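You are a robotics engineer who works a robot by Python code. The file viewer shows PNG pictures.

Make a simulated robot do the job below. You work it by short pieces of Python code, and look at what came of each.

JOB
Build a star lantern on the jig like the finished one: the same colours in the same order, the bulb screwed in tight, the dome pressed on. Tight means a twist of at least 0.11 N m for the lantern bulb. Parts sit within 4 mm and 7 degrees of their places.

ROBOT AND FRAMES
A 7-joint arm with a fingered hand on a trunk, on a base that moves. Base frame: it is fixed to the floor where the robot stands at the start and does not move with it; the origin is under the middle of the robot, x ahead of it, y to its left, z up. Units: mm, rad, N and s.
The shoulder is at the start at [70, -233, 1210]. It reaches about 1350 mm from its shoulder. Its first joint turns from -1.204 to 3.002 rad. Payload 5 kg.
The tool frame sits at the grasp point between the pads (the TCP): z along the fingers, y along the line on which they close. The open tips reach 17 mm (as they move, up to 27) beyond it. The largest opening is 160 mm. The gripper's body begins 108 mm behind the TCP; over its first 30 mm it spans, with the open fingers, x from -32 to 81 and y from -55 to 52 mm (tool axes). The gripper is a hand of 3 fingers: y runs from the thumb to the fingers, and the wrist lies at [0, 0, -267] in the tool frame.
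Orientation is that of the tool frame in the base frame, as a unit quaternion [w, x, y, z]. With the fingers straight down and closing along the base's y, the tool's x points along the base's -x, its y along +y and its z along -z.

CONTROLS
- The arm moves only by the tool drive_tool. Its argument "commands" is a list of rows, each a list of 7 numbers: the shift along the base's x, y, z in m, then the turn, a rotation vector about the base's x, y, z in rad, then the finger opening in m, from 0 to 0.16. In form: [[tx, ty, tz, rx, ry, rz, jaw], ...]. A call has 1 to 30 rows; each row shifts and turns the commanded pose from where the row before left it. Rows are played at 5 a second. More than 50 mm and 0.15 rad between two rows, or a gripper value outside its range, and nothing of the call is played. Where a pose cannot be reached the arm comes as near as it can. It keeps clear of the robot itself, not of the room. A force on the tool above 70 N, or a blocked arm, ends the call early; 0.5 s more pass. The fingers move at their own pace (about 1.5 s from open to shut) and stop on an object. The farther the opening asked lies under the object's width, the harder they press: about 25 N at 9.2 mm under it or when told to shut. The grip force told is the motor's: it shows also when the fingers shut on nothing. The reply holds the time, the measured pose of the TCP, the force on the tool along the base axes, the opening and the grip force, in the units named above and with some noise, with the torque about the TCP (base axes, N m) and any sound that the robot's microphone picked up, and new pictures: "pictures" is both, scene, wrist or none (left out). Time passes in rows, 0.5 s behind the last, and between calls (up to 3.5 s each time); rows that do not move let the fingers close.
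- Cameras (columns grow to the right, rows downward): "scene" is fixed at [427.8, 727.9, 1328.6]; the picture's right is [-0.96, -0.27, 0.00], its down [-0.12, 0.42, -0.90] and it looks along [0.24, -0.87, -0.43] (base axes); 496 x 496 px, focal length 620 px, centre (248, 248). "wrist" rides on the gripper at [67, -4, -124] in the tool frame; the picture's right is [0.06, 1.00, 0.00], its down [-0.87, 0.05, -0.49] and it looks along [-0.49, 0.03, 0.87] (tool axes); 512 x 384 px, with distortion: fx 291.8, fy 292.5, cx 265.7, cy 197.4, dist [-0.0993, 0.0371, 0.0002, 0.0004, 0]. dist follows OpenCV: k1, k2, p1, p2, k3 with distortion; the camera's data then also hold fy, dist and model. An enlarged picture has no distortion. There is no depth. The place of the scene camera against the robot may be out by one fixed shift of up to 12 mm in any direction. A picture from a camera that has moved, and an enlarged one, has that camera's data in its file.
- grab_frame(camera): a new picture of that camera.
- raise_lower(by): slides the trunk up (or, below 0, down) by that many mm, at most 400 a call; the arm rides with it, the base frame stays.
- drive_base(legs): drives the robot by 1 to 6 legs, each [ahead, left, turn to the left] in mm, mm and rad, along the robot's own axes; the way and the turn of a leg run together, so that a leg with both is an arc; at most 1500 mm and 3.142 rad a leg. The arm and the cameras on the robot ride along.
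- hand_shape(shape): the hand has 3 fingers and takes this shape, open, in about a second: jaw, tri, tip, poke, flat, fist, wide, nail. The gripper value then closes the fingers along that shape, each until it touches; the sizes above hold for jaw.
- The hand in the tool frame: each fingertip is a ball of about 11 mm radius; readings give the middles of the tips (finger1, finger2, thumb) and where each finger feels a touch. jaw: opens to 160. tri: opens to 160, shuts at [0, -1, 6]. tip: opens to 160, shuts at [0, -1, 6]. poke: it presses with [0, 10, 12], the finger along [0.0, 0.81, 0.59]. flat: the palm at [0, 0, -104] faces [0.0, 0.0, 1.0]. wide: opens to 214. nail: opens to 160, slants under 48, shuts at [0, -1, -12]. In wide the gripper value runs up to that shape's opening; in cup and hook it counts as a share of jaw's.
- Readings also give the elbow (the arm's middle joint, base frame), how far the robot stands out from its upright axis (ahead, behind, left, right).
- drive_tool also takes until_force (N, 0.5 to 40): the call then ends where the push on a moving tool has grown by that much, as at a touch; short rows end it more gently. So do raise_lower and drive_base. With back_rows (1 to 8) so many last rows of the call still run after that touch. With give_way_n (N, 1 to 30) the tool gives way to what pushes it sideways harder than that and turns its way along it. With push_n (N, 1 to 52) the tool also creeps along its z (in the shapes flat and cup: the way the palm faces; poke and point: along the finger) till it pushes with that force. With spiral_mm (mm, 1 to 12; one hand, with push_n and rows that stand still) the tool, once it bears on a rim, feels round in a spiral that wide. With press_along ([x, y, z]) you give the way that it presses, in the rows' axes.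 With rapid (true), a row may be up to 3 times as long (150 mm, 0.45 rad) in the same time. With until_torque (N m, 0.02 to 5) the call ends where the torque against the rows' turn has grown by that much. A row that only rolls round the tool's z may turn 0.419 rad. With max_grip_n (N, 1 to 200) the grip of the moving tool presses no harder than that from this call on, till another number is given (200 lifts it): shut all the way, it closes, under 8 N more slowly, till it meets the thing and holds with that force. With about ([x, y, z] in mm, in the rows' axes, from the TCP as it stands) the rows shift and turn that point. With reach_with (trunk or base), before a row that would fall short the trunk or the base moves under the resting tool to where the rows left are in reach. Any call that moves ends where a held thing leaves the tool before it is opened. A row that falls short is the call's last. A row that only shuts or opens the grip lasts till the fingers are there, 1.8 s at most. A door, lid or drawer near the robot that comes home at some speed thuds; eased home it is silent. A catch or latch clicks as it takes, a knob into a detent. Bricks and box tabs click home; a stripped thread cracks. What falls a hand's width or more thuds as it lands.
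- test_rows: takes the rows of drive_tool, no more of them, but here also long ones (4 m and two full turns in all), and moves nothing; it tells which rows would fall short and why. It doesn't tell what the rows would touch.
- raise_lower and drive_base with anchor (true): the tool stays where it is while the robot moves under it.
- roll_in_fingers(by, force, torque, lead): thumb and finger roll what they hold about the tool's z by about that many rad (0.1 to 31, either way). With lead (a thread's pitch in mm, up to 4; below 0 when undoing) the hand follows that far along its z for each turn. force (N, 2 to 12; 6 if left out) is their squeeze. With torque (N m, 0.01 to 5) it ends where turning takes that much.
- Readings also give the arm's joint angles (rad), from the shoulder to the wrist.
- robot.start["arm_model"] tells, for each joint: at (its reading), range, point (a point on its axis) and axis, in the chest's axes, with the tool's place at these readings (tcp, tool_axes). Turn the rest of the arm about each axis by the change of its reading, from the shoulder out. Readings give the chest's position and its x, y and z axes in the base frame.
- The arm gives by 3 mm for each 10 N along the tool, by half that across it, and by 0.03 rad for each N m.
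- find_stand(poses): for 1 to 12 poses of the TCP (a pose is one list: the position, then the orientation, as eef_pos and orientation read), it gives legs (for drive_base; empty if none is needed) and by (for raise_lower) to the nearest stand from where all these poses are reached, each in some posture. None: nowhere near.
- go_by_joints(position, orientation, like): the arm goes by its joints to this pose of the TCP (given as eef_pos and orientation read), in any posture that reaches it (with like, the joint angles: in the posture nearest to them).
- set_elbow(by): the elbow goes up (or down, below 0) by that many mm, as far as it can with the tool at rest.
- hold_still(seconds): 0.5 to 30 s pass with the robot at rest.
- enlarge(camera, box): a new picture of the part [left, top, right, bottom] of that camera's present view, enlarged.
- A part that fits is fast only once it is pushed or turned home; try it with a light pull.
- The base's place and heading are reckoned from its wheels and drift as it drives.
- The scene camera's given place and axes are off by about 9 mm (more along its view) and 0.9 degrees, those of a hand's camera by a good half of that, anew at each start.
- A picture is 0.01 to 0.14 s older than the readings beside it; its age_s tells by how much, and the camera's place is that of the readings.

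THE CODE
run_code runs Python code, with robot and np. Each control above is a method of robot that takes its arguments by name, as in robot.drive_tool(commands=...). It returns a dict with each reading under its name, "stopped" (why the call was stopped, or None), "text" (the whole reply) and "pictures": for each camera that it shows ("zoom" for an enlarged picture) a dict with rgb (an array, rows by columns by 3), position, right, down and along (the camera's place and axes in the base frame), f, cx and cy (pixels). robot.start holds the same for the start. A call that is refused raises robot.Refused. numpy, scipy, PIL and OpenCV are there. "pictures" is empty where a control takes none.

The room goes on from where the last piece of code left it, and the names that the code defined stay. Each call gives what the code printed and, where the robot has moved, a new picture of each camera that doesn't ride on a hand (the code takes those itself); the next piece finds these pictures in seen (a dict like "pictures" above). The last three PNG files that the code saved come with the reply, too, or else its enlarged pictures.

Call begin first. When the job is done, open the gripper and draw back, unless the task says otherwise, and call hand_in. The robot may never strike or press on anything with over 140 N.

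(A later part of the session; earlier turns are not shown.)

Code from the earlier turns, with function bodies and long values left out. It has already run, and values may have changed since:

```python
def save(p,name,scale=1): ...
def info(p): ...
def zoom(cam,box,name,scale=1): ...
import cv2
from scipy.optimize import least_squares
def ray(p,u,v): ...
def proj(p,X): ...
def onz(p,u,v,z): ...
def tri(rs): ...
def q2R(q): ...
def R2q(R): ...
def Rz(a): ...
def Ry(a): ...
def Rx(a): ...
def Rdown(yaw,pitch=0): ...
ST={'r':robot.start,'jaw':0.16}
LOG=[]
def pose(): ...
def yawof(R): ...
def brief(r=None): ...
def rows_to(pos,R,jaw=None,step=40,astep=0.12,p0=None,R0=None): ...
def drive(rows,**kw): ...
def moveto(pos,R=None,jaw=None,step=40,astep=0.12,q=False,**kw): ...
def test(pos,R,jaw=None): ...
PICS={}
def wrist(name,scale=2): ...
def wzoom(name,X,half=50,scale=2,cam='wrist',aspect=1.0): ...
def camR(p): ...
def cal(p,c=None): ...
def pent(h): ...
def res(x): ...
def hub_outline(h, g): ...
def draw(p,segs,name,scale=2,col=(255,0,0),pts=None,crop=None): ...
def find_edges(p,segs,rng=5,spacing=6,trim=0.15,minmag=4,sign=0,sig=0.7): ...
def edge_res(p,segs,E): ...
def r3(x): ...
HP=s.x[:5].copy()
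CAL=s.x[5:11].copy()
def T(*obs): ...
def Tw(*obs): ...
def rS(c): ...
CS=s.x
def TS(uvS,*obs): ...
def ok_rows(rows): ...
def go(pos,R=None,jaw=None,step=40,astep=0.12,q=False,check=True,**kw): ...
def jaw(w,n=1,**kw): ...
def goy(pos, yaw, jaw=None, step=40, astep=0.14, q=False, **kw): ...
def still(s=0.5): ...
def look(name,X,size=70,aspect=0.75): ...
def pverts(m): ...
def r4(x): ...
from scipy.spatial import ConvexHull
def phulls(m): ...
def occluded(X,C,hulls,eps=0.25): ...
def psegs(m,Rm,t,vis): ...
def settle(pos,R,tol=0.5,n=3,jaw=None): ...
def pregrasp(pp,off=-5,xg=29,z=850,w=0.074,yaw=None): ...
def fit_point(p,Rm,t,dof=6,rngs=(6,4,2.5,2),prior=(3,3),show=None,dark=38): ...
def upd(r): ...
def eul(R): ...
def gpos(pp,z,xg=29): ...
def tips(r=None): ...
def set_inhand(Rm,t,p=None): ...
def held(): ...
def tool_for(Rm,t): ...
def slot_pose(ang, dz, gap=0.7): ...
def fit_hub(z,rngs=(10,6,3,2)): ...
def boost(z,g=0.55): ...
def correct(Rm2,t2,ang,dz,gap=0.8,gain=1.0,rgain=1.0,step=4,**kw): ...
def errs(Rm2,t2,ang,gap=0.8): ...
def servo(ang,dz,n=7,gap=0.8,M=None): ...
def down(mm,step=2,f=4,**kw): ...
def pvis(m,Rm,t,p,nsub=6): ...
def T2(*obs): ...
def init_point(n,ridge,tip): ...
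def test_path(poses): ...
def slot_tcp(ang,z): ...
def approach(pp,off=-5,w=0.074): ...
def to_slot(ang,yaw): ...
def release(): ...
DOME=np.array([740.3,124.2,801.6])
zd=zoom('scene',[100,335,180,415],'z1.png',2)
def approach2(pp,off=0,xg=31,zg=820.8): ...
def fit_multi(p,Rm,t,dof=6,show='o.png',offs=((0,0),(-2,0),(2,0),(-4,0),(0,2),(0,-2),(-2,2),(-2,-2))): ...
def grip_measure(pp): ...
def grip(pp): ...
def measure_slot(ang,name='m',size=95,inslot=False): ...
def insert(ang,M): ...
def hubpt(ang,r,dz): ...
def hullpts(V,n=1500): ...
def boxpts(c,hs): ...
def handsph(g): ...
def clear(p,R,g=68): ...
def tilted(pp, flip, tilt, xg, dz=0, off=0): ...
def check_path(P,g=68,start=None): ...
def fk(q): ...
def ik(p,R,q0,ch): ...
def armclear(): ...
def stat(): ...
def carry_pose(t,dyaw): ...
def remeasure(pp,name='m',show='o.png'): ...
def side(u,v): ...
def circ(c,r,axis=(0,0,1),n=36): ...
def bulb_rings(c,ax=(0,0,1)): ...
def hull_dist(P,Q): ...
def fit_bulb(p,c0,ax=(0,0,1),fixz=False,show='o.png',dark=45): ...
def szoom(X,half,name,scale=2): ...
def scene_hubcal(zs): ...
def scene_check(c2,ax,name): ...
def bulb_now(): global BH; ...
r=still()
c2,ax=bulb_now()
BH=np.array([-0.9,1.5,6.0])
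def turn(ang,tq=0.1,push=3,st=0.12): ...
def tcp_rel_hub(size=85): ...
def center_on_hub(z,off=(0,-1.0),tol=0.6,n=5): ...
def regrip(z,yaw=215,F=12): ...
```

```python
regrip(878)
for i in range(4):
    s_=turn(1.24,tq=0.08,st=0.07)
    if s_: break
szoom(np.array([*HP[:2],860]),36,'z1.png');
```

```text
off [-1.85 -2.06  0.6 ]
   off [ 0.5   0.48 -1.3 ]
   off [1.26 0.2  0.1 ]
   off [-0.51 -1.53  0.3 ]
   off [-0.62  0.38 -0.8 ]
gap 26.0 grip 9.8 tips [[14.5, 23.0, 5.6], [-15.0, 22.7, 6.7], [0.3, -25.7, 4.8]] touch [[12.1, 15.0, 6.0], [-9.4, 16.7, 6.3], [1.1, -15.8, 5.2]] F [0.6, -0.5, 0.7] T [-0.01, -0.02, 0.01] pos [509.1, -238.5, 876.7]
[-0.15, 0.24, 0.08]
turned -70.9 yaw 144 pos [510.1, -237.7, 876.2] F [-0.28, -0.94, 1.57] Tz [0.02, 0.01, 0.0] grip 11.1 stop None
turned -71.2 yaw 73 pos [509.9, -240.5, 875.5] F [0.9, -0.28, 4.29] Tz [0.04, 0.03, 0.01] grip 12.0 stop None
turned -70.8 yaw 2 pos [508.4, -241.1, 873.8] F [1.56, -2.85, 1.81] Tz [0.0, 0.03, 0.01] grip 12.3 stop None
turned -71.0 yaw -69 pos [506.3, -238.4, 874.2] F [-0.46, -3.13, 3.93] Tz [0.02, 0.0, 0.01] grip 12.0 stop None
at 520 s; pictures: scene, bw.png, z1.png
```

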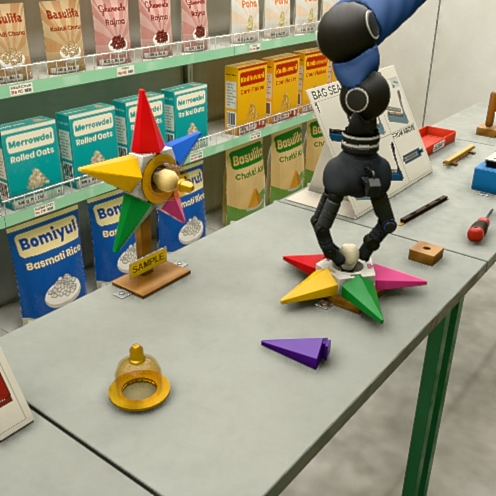

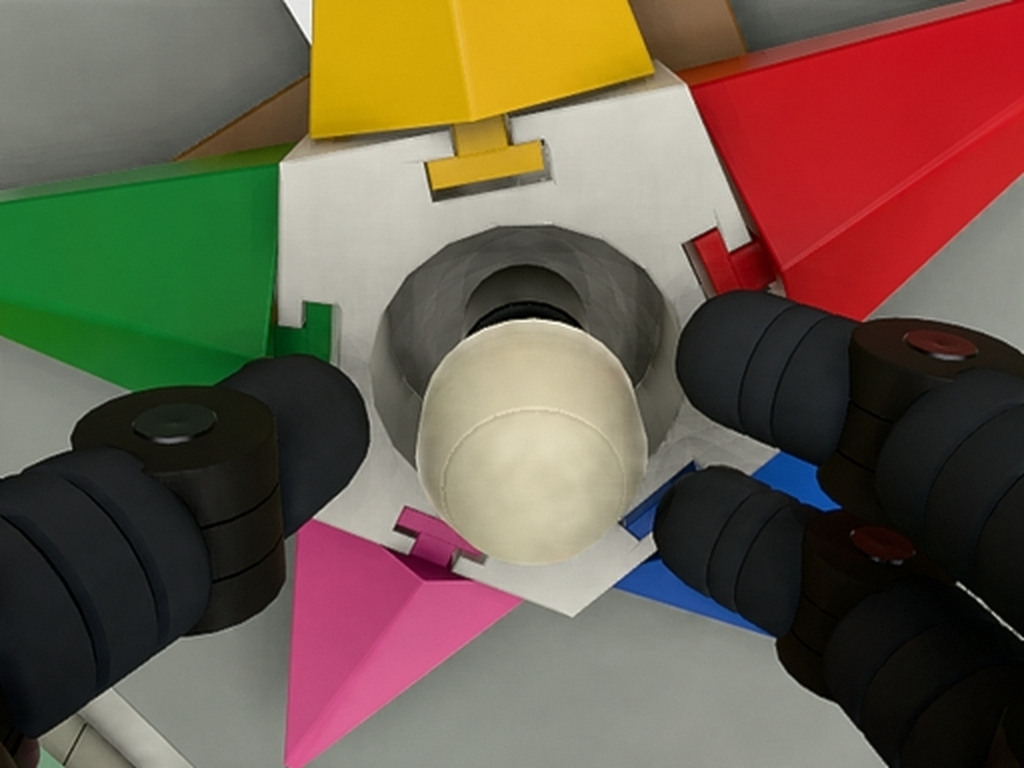

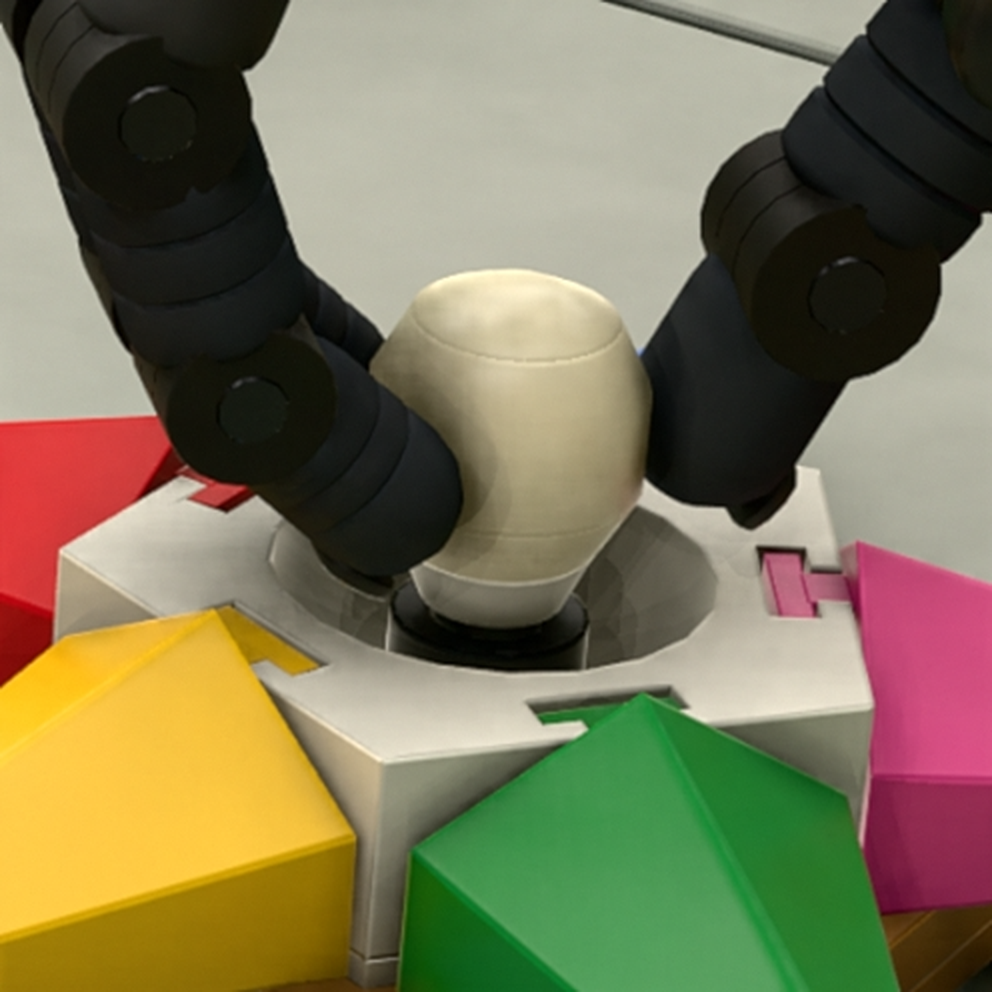

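```python
regrip(878)
for i in range(6):
    s_=turn(0.8,tq=0.07,st=0.05)
    if s_: break
print(LOG[-3])
szoom(np.array([*HP[:2],860]),36,'z1.png');
```

```text
off [ 1.39 -1.81 -1.4 ]
   off [ 1.2  -0.34 -0.3 ]
   off [-1.01  0.28  0.6 ]
   off [0.18 0.96 0.1 ]
   off [-0.1   0.47 -0.2 ]
gap 24.6 grip 12.5 tips [[15.4, 19.6, 6.0], [-15.0, 21.2, 6.8], [-0.6, -25.8, 5.0]] touch [[10.0, 13.5, 5.3], [-10.4, 14.8, 7.5], [-1.6, -16.8, 5.1]] F [0.9, -1.1, -0.1] T [-0.03, -0.06, 0.01] pos [508.8, -238.6, 877.2]
[1.06, -1.44, 0.01]
turned -45.8 yaw 169 pos [509.9, -239.3, 876.7] F [-0.21, -3.67, 4.18] Tz [0.0, 0.03, -0.01] grip 11.9 stop None
turned -45.7 yaw 123 pos [512.2, -240.3, 875.8] F [-2.84, -0.38, 3.71] Tz [0.04, 0.04, 0.05] grip 12.2 stop None
turned -45.5 yaw 78 pos [509.8, -239.4, 876.4] F [-3.37, -0.52, 3.64] Tz [0.03, 0.05, 0.04] grip 11.8 stop None
turned -46.0 yaw 32 pos [509.2, -241.8, 875.3] F [-2.88, 0.43, 2.2] Tz [0.01, 0.0, 0.01] grip 12.2 stop None
turned -46.1 yaw -14 pos [507.6, -241.9, 874.5] F [-0.63, 2.47, 2.93] Tz [0.02, 0.06, 0.03] grip 11.9 stop None
turned -20.3 yaw -34 pos [507.7, -241.4, 874.4] F [0.62, 2.15, 0.59] Tz [0.01, -0.01, 0.01] grip 12.3 stop stopped in row 8: the torque grew by the amount asked; the commanded pose is now the measured one
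t: 563.4
eef_pos: [507.8, -241.4, 874.4]
orientation: [0.003, 0.298, 0.955, 0.0]
force: [0.6, 2.3, 1.4]
torque: [0.02, -0.01, 0.01]
finger_gap: 25.3
grip_force: 11.7
shape: jaw
fingertips: [[15.5, 18.6, 5.5], [-14.7, 21.6, 6.0], [-0.5, -27.5, 4.3]]
touch: [[9.9, 13.1, 5.7], [-12.2, 14.2, 6.0], [-0.6, -17.4, 3.8]]
joint angles: [1.342, 0.883, -1.798, 2.255, -1.347, -0.375, 1.955]
elbow: [442.9, -644.3, 1332.9]
joints allow a turn about the tool's z of: [1.047, -4.887]
trunk travel left (down, up): [-821.0, 119.0]
robot x, y, heading: [-0.5, 2.0, -0.0]
stands out: [612.0, 280.0, 280.0, 737.0]
chest position: [4.7, -6.2, 1430.1]
chest axes: [[1.0, 0.0, -0.0037], [0.0, 1.0, 0.0042], [0.0037, -0.0042, 1.0]]
stopped in row 8: the torque grew by the amount asked; the commanded pose is now the measured one
at 564 s; pictures: scene, bw.png, z1.png
```

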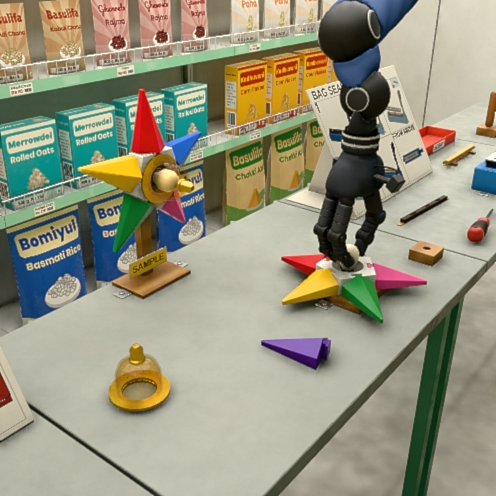

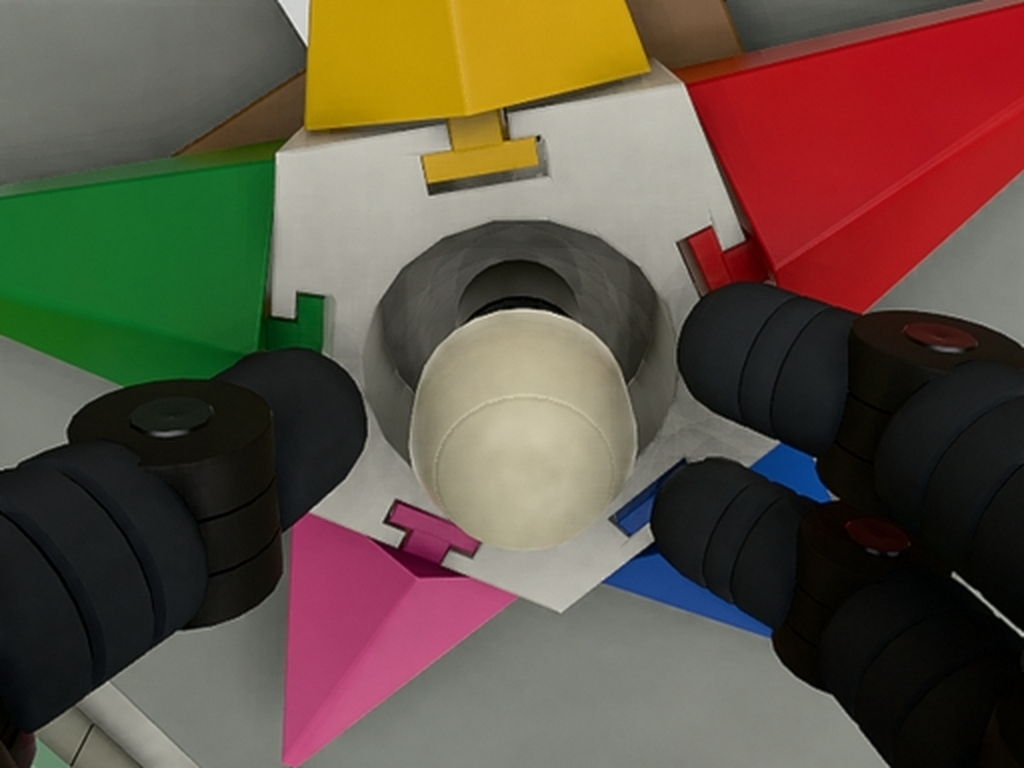

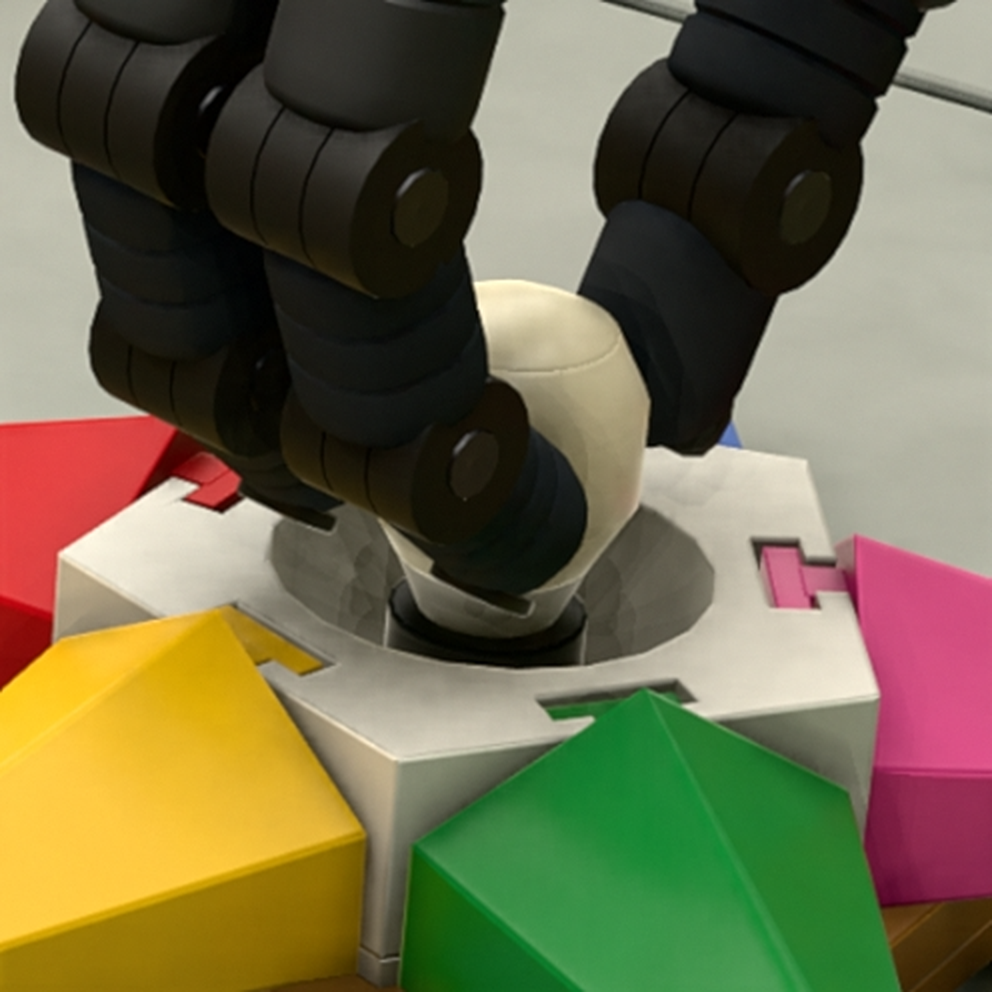

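```python
def Tz(n=6):
    v=[]
    for _ in range(n):
        r=still(); p,R=pose(); v.append(r['torque'][2]-np.cross(R@BH/1000,r['mean force'])[2])
    return float(np.mean(v))
print('start',Tz())
for i in range(12):
    p,R=pose(); r=drive([[0,0,0,0,0,-0.02,0.0]]*2+[[0]*6+[0.0]],about=[float(x) for x in R@BH]); t1=r['torque'][2]
    t=Tz(5); print(i,'yaw',round(yawof(pose()[1])[0],1),'Tz',t1,round(t,3),'F',ST['r']['mean force'],'z',ST['r']['eef_pos'][2],'grip',ST['r']['grip_force'],r['stopped'])
    if t>0.135: break
tips()
```

```text
start 0.030173563744514506
0 yaw -36.8 Tz 0.12 0.119 F [1.05, 2.05, 1.28] z 874.1 grip 12.2 None
1 yaw -38.6 Tz 0.07 0.062 F [1.34, 3.27, 1.03] z 874.4 grip 12.2 None
2 yaw -41.1 Tz 0.15 0.133 F [1.39, 3.55, 2.12] z 873.1 grip 11.9 None
3 yaw -43.4 Tz 0.15 0.119 F [0.85, 2.13, 1.23] z 873.0 grip 12.0 None
4 yaw -45.5 Tz 0.19 0.149 F [0.12, 3.64, 1.31] z 873.1 grip 11.9 None
gap 24.9 grip 11.9 tips [[15.5, 18.6, 5.5], [-14.7, 21.6, 6.0], [-0.3, -27.0, 5.0]] touch [[9.7, 13.0, 6.2], [-10.9, 14.2, 6.2], [0.3, -17.3, 4.5]] F [-0.7, 3.9, 1.1] T [0.06, -0.01, 0.14] pos [507.7, -240.5, 873.1]
at 584 s; pictures: scene
```

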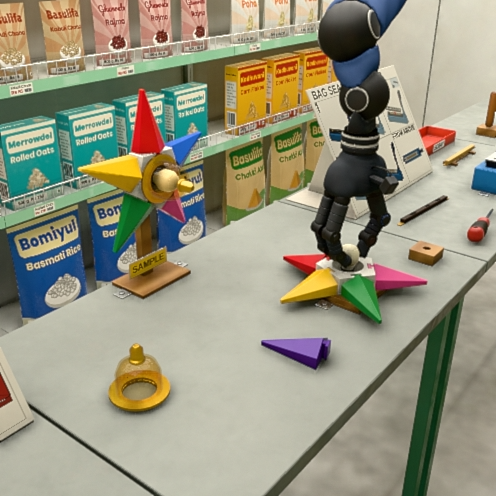

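```python
for i in range(5):
    p,R=pose(); r=drive([[0,0,0,0,0,-0.015,0.0]]*2+[[0]*6+[0.0]],about=[float(x) for x in R@BH]); t1=r['torque'][2]
    t=Tz(6); print(i,'yaw',round(yawof(pose()[1])[0],1),'Tz',t1,round(t,3),'F',ST['r']['mean force'],'z',ST['r']['eef_pos'][2],'grip',ST['r']['grip_force'],r['stopped'])
    if t>0.172: break
tips()
szoom(np.array([*HP[:2],860]),36,'z1.png');
```

```text
0 yaw -47.3 Tz 0.19 0.166 F [1.53, 1.76, 1.27] z 873.1 grip 11.8 None
1 yaw -49.4 Tz 0.2 0.17 F [1.14, 1.78, 0.85] z 873.0 grip 11.9 None
2 yaw -51.1 Tz 0.17 0.175 F [-1.47, 2.19, 0.69] z 875.8 grip 12.2 None
gap 25.0 grip 12.2 tips [[15.5, 18.6, 5.5], [-14.7, 21.6, 6.0], [-0.6, -26.0, 4.3]] touch [[10.4, 13.0, 6.2], [-10.9, 13.3, 5.5], [0.6, -17.0, 4.9]] F [-1.3, 2.5, 0.7] T [0.05, -0.03, 0.2] pos [507.8, -237.7, 875.8]
at 595 s; pictures: scene, z1.png
```

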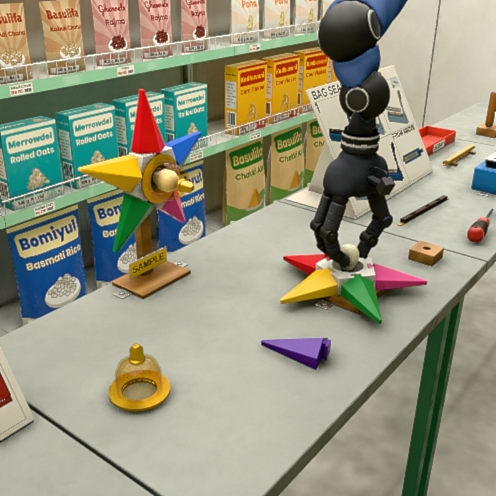

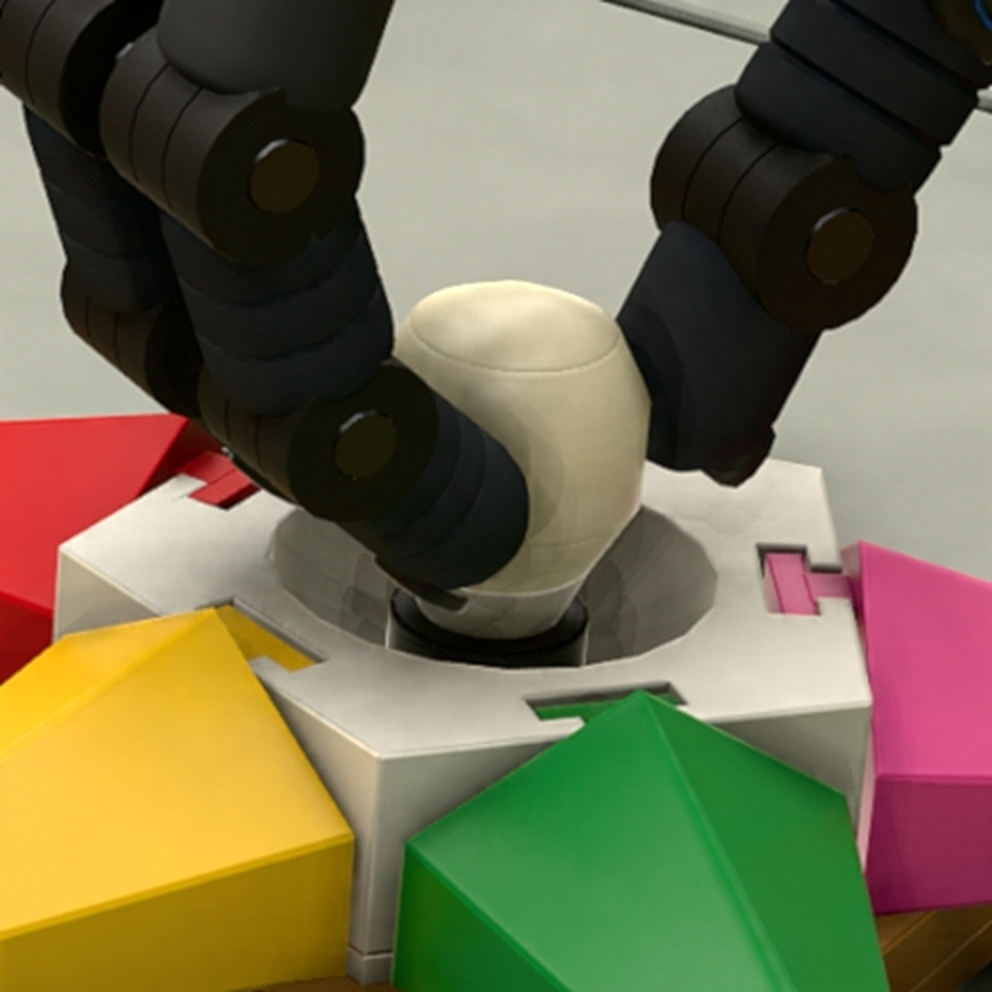

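```python
jaw(0.048,2); print('zero',Tz(6)); tips()
go(pose()[0]+[0,0,50],step=10)
goy([495,-239,935],0,jaw=0.11)
look('c1',HP[:3],110)
szoom(np.array([*HP[:2],860]),36,'z1.png');
print([l for t in LOG for l in t.split('\n') if 'sound' in l.lower() or 'hear' in l.lower()])
```

```text
zero 0.013614927427503485
gap 48.2 grip 0.0 tips [[14.9, 34.9, 6.0], [-14.9, 34.8, 6.6], [-0.3, -35.6, 4.7]] touch None F [-0.3, -0.3, -0.7] T [-0.03, -0.01, 0.04] pos [508.3, -240.5, 874.7]
t 601.2 pos [508.7, -239.2, 923.7] ypr [-51.18  -0.21   0.1 ] F [-0.1, 0.3, -0.2] T [-0.02, 0.04, 0.02] gap 48.3 grip 0.1 stop None
t 603.1 pos [493.1, -239.7, 935.1] ypr [ 0.11 -0.11  0.11] F [-1.5, -0.1, 0.0] T [0.0, -0.03, 0.03] gap 106.2 grip 0.1 stop None
[]
at 604 s; pictures: scene, c1.png, z1.png
```

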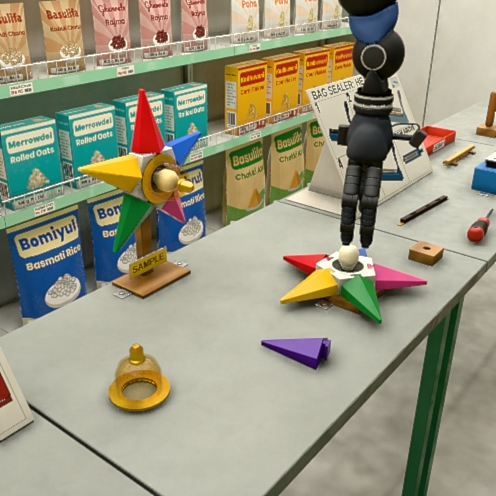

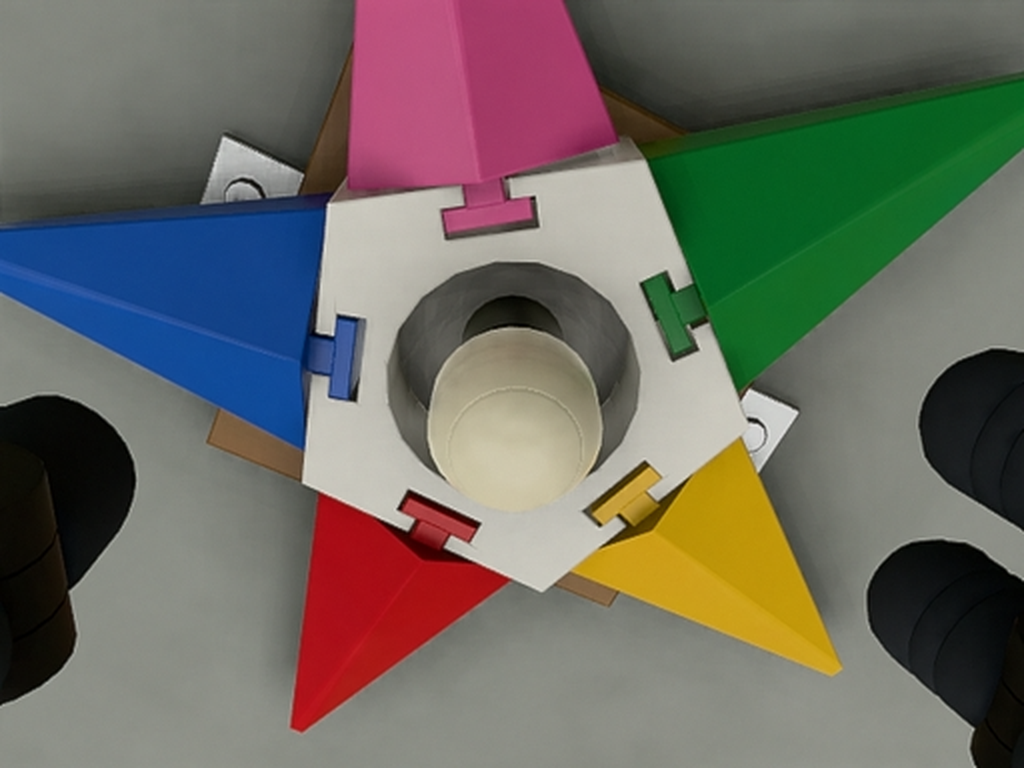

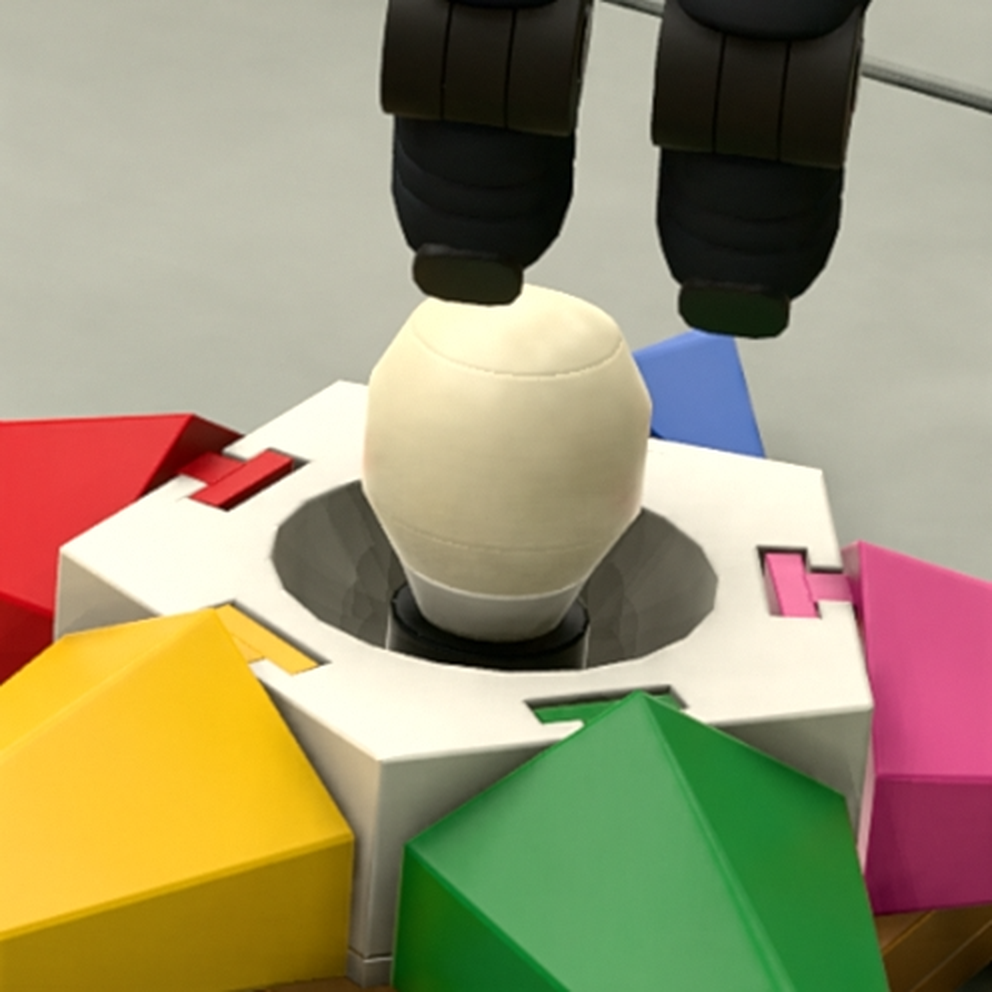

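```python
p2,d,qh,E=fit_hub(PICS['c1']); print(d,qh)
Rc=camR(p2)@camR(cal(PICS['c1'])).T; print('hub turned by',-eul(Rc)); HP[3]-=eul(Rc)[0]; print(HP)
HUBH=ConvexHull(np.vstack([pent(HP),pent(HP)-[0,0,33]])).equations
goy([600,-60,960],10,step=30)
goy([660,105,915],15,jaw=0.12,step=25); look('d2',DOME+[0,0,25],75)
goy([700,112,950],15,step=20)
goy([735,110,930],100,step=20); look('d3',DOME+[0,0,25],75); stat()
```

```text
[-3.1   0.59  0.54  0.    1.41 -2.26] (178, 0.06, 1.0)
hub turned by [-2.66  0.   -0.11]
[ 509.72 -239.25  851.03   47.33   54.59]
t 605.6 pos [600.8, -58.8, 960.9] ypr [10.21  0.14 -0.33] F [0.4, -0.8, -0.6] T [0.03, -0.02, 0.01] gap 106.2 grip 0.0 stop None
t 607.8 pos [660.6, 104.8, 916.6] ypr [14.59 -0.33 -0.16] F [0.6, -0.6, -0.4] T [0.04, 0.02, 0.0] gap 118.3 grip 0.1 stop None
t 609.3 pos [699.0, 111.9, 949.2] ypr [15.17  0.23  0.03] F [0.5, -0.5, 0.3] T [-0.03, 0.02, -0.02] gap 118.3 grip 0.1 stop None
t 612.0 pos [736.3, 109.9, 931.9] ypr [99.82 -0.1   0.24] F [-0.1, 0.9, -0.7] T [0.03, 0.05, 0.01] gap 118.3 grip 0.0 stop None
   hand clear (68.5, array([  0., -70.,   5.])) arm clear 208.8 [1.765, 0.082, -2.133, 1.616, -1.014, 0.169, -0.215]
at 612 s; pictures: scene, d2.png, d3.png
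```

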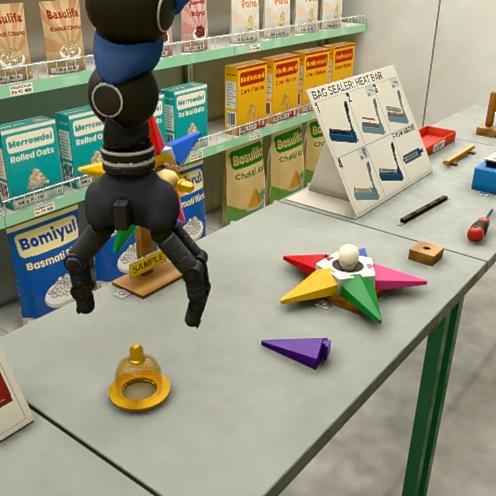

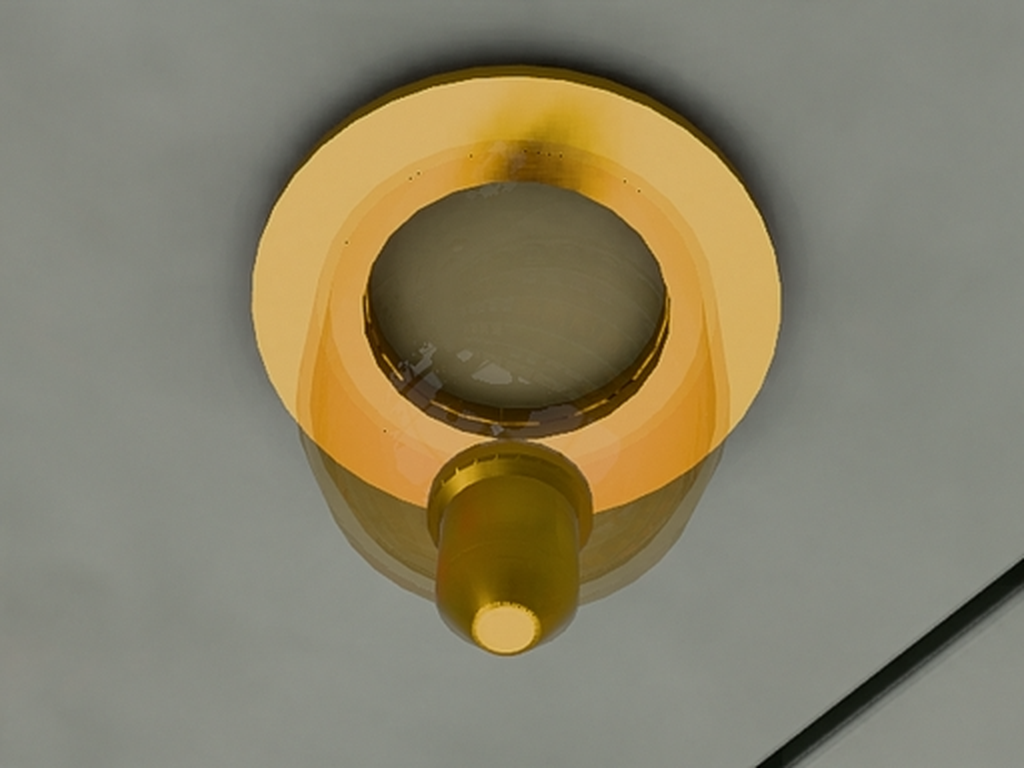

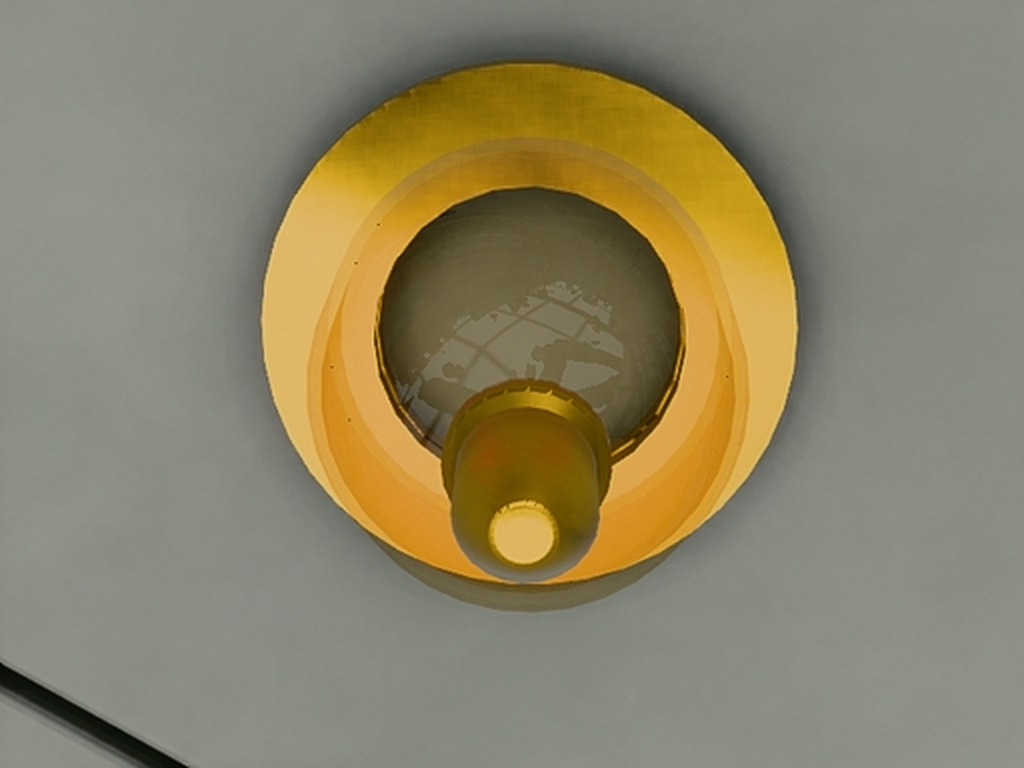

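```python
print('knob top',T2(('d1',384,461),('d2',505,629),('d3',523,535)))
def dsegs(c,ax,ro,ri): return np.concatenate([circ(c,ro,ax,48),circ(c,ri,ax,32)])
x=np.array([740.3,124.2,811,41,24]+[0]*9,float); DN=['d1','d2','d3']
for rg in (10,6,3,2):
    EE_=[find_edges(cal(PICS[n],CAL+[*x[5+3*i:8+3*i],0,0,0]),dsegs(x[:3],(0,0,1),x[3],x[4]),rng=rg,spacing=6,minmag=6,trim=0.3) for i,n in enumerate(DN)]
    s=least_squares(lambda x:np.concatenate([edge_res(cal(PICS[n],CAL+[*x[5+3*i:8+3*i],0,0,0]),dsegs(x[:3],(0,0,1),x[3],x[4]),EE_[i])/0.5 for i,n in enumerate(DN)]+[x[5:]/0.8]),x,loss='cauchy',f_scale=max(1,rg/2)); x=s.x; print(x,np.median(abs(s.fun))*.5)
DC=x[:3].copy(); DRO,DRI=x[3:5]
draw(cal(PICS['d2'],CAL+[*x[8:11],0,0,0]),dsegs(DC,(0,0,1),DRO,DRI),'o.png',pts=[e[1] for e in EE_[1]])
ps=cal(zd,CS); o,d=ray(ps,488/2,672/2); dist=np.linalg.norm(DC-o); sh=DC-(o+d*dist); ps['position']=ps['position']+sh; print('shift',sh)
n=d.copy(); n[2]=0; n/=np.linalg.norm(n); B0=DC
for uv in [(104,712),(871,640),(200,712),(776,655),(180,505),(766,450),(212,385),(715,315),(355,310),(565,292),(363,185),(537,168),(447,130)]: print(uv,side(*uv))
for uv in [(440,917),(440,948)]:
    o,d=ray(ps,uv[0]/2,uv[1]/2); X=o+d*((DC-DRO*n-o)@n/(d@n)); print('front',X[2])
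for uv in [(520,528),(520,556),(520,586)]:
    o,d=ray(ps,uv[0]/2,uv[1]/2); X=o+d*((DC+DRI*n-o)@n/(d@n)); print('inner back',X[2])
```

```text
knob top (array([740.15, 122.21, 881.54]), [0.3, 0.2, 0.3])
[739.79 122.32 812.02  41.03  23.87   0.12  -0.01  -0.63  -0.28  -0.06   0.47   0.47   0.01   0.12] 0.13495483014970217
[739.82 122.33 811.99  41.06  23.9    0.09  -0.1   -0.49  -0.27  -0.05   0.41   0.44   0.04   0.01] 0.1223104550341535
[739.82 122.33 812.    41.06  23.91   0.09  -0.1   -0.5   -0.27  -0.05   0.41   0.44   0.04   0.  ] 0.12329976227638806
[739.81 122.34 812.01  41.05  23.92   0.08  -0.09  -0.51  -0.26  -0.05   0.39   0.44   0.05   0.  ] 0.11410198582250963
shift [4.77 1.11 1.64]
(104, 712) (40.4, 813.2)
(871, 640) (-41.1, 809.7)
(200, 712) (30.5, 811.6)
(776, 655) (-30.8, 809.3)
(180, 505) (30.3, 838.9)
(766, 450) (-31.2, 836.7)
(212, 385) (25.7, 853.8)
(715, 315) (-26.8, 855.0)
(355, 310) (10.4, 861.1)
(565, 292) (-11.4, 860.2)
(363, 185) (8.4, 876.7)
(537, 168) (-9.5, 876.3)
(447, 130) (-0.7, 882.3)
front 813.982779388385
front 809.9650333485674
inner back 812.2986108557672
inner back 808.4952108294925
inner back 804.4040494823402
at 612 s; pictures: o.png
```

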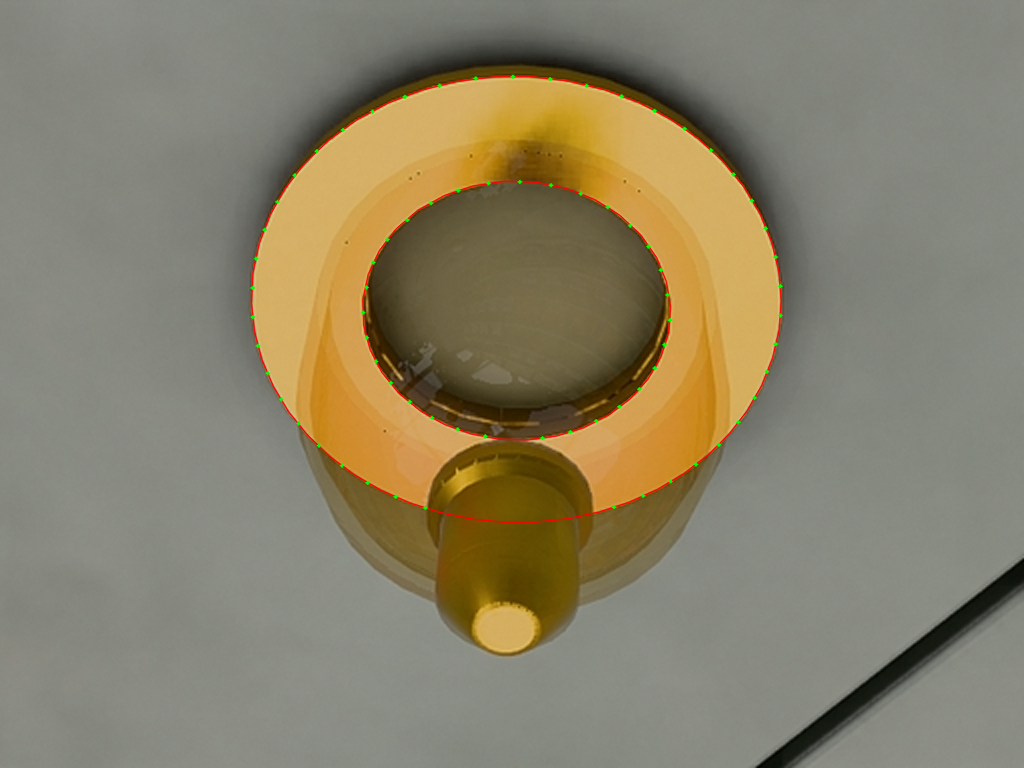

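```python
def fit_dome(p,c0,ax0=(0,0,1),tilt=False,show=None,rngs=(10,6,3,2)):
    x=np.array([*c0,0,0],float); ax0=np.array(ax0,float); g=p['rgb'].astype(float).max(2); dk=cv2.dilate((cv2.GaussianBlur(g,(0,0),1.5)<40).astype(np.uint8),np.ones((5,5),np.uint8))
    rgb=p['rgb'].astype(float); gold=(rgb[...,0]>110)&(rgb[...,2]<0.6*rgb[...,0])&(rgb[...,1]>0.5*rgb[...,0])
    def S(x): return dsegs(x[:3],ax0+[x[3]/57.3,x[4]/57.3,0],DRO,DRI)
    for rg in rngs:
        E=find_edges(p,S(x),rng=rg,spacing=5,minmag=6,trim=0.2); E=[e for e in E if not dk[int(e[1][1]),int(e[1][0])]]
        s=least_squares(lambda x:np.concatenate([edge_res(p,S(x),E)/0.4,x[3:]/(1.5 if tilt else 0.01),(x[:3]-c0)/4]),x,loss='cauchy',f_scale=max(1,rg/2)); x=s.x
    r=abs(s.fun[:-5])*.4; ax=ax0+[x[3]/57.3,x[4]/57.3,0]
    if show: draw(p,S(x),show,pts=[e[1] for e in E])
    return x[:3],ax/np.linalg.norm(ax),(len(r),round(float(np.median(r)),2),round(float((r<0.6).mean()),2))
Rd=Rdown(100)
def dome_tcp(c,z): g=c-Rd@[0,0.5,0]; g[2]=z; return g
go(dome_tcp(DC,905),Rd,jaw=0.082,step=10)
z=look('d4',DC+[0,0,15],80); c,ax,q=fit_dome(cal(z),DC,show='o.png'); print(c,q); assert q[0]>30 and np.linalg.norm(c-DC)<5
go(dome_tcp(c,860),Rd,step=5,until_force=3)
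z=look('d4',DC+[0,0,15],80); c,ax,q=fit_dome(cal(z),c,show='o.png'); print(c,q)
go(dome_tcp(c,836),Rd,step=4,until_force=3)
for i in range(4):
    z=look('d4',DC+[0,0,15],80); c,ax,q=fit_dome(cal(z),c,show='o.png'); p,R=pose(); e=R.T@(c-p)-[0,0.5,24]; print(c,q,'in tool',R.T@(c-p))
    if abs(e[0])<0.7 and abs(e[1])<1.0 and abs(e[2])<1.5: break
    drive([list(R@e*0.8/2000)+[0,0,0,ST['jaw']]]*2+[[0]*6+[ST['jaw']]])
tips()
```

```text
t 613.6 pos [741.4, 122.2, 904.5] ypr [99.82  0.25 -0.06] F [0.1, 0.2, -0.1] T [0.01, 0.02, 0.01] gap 86.9 grip 0.1 stop None
[739.82 122.3  810.79] (84, 0.13, 0.99)
t 616.3 pos [739.8, 121.6, 860.4] ypr [99.82  0.25 -0.06] F [0.6, 0.0, 0.0] T [0.0, -0.01, 0.0] gap 82.8 grip 0.1 stop None
[739.99 123.23 811.89] (74, 0.11, 0.99)
t 618.7 pos [739.2, 123.6, 836.2] ypr [100.23  -0.34   0.13] F [0.0, 0.7, 0.3] T [-0.02, -0.02, 0.0] gap 82.8 grip 0.0 stop None
[740.93 123.64 812.32] (76, 0.12, 1.0) in tool [ 0.18 -1.63 23.98]
[739.76 122.74 812.18] (75, 0.12, 0.97) in tool [-0.05  1.95 23.82]
[739.72 122.78 812.18] (74, 0.1, 0.97) in tool [-0.11  2.08 23.82]
[739.72 122.52 810.95] (74, 0.11, 1.0) in tool [ 1.   -0.36 25.75]
gap 82.8 grip 0.0 tips [[14.8, 51.0, 7.0], [-15.3, 50.9, 6.8], [0.0, -53.4, 5.0]] touch None F [0.2, 0.4, -0.1] T [-0.01, -0.01, -0.03] pos [741.5, 122.8, 835.2]
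at 624 s; pictures: scene, d4.png, o.png
```

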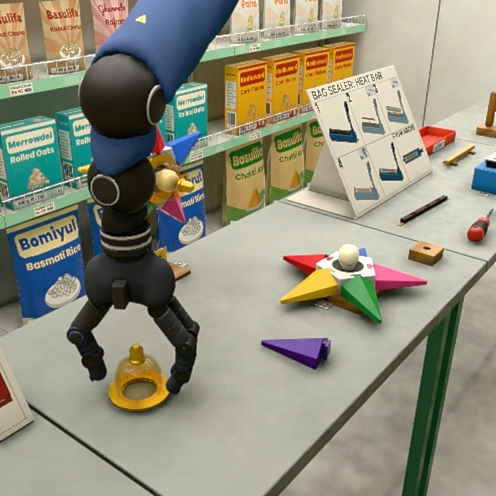

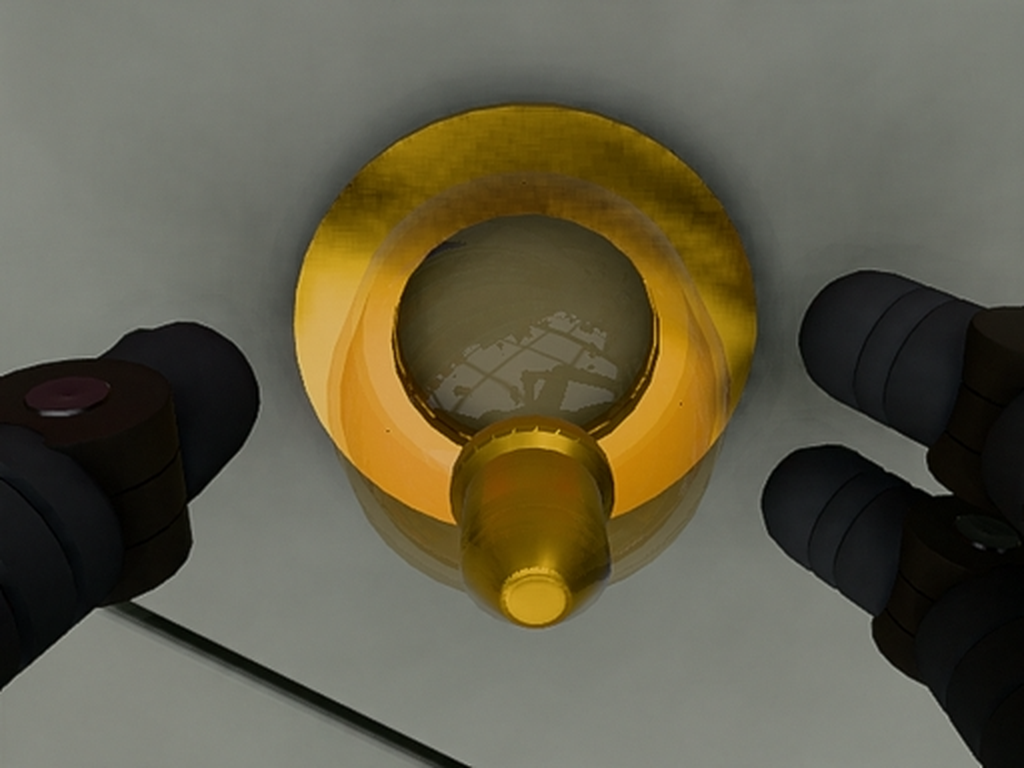

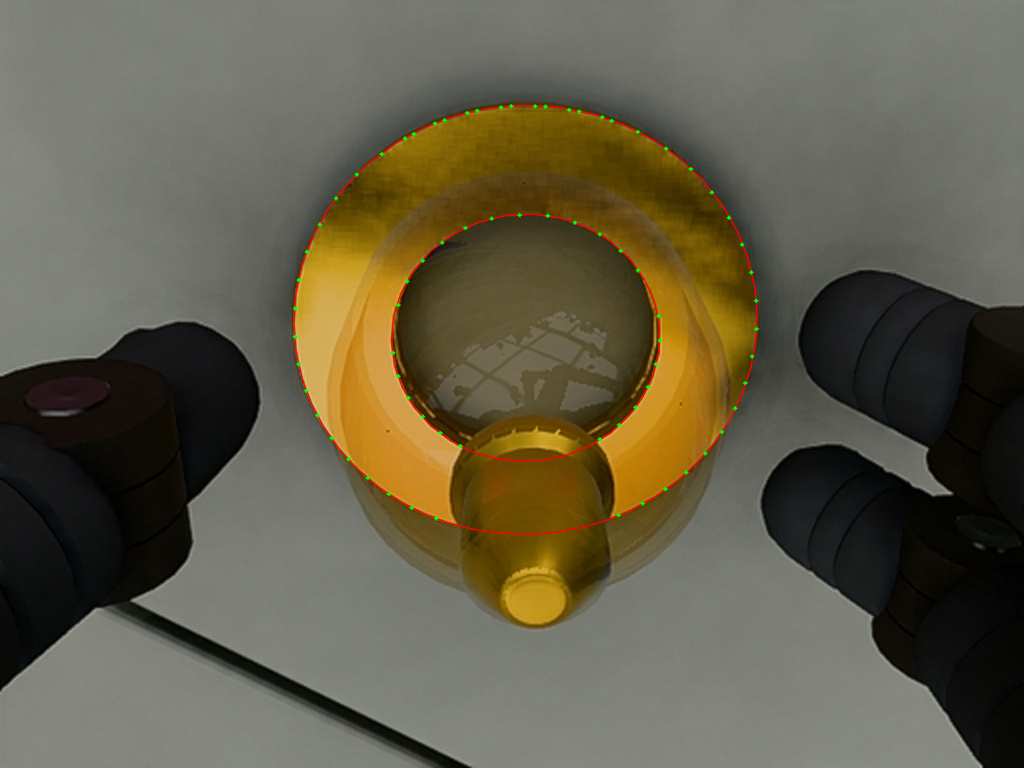

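```python
jaw(0.068,2); jaw(0.0,4,max_grip_n=4); tips(); jaw(0.0,3,max_grip_n=16); tips()
z=look('d4',DC+[0,0,15],80); c,ax,q=fit_dome(cal(z),c,tilt=True,show='o.png'); p,R=pose(); DH=R.T@(c-p); DAX=R.T@ax; print(c,q,'in tool',DH,np.degrees(ax[:2]))
r=drive([[0,0,0.005,0,0,0,0.0]]*6); tips()
go(pose()[0]+[0,0,90],step=15); tips()
p,R=pose(); z=look('d4',p+R@[0,0,10],80); c,ax,q=fit_dome(cal(z),p+R@DH,R@DAX,tilt=True,show='o.png'); p,R=pose(); DH=R.T@(c-p); DAX=R.T@ax; print(c,q,'in tool',DH,np.degrees(ax[:2]))
szoom(c+[0,0,25],50,'z1.png');
```

```text
gap 53.7 grip 3.9 tips [[15.0, 37.7, 5.8], [-14.2, 38.3, 6.2], [0.1, -37.7, 4.6]] touch [[10.8, 28.8, 5.9], [-12.7, 29.4, 6.2], [-2.3, -28.6, 4.9]] F [0.3, 0.1, 0.2] T [-0.02, -0.03, 0.01] pos [741.4, 122.9, 835.3]
gap 52.0 grip 16.4 tips [[15.3, 37.3, 6.4], [-14.2, 38.3, 6.2], [-0.3, -37.3, 5.2]] touch [[11.6, 28.9, 5.6], [-13.4, 29.3, 6.5], [-1.5, -27.8, 5.8]] F [-0.2, -0.3, 0.0] T [-0.01, -0.02, 0.02] pos [741.5, 122.9, 835.3]
[739.87 122.42 812.09] (61, 0.12, 0.97) in tool [ 0.31  1.71 23.2 ] [-0.23  0.16]
gap 52.2 grip 16.1 tips [[15.3, 37.3, 6.4], [-14.2, 38.3, 6.2], [-0.3, -37.3, 5.2]] touch [[11.3, 29.1, 6.5], [-14.0, 30.1, 5.6], [-2.0, -28.4, 5.1]] F [0.6, -0.7, 0.3] T [0.05, -0.04, -0.01] pos [739.9, 122.2, 866.7]
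t 630.7 pos [740.3, 122.0, 954.5] ypr [100.23  -0.32  -0.03] F [-0.6, 0.0, -1.0] T [0.01, 0.01, 0.0] gap 52.2 grip 16.3 stop None
gap 52.2 grip 16.3 tips [[15.3, 37.3, 6.4], [-14.2, 38.3, 6.2], [-0.3, -37.3, 5.2]] touch [[12.2, 29.3, 6.0], [-13.8, 30.1, 6.5], [-1.2, -27.9, 5.4]] F [-0.6, 0.0, -1.0] T [0.01, 0.01, 0.0] pos [740.3, 122.0, 954.5]
[739.79 121.82 930.79] (62, 0.28, 0.81) in tool [ 0.07  0.83 24.11] [ 0.63 -2.18]
at 631 s; pictures: scene, d4.png, o.png, z1.png
```

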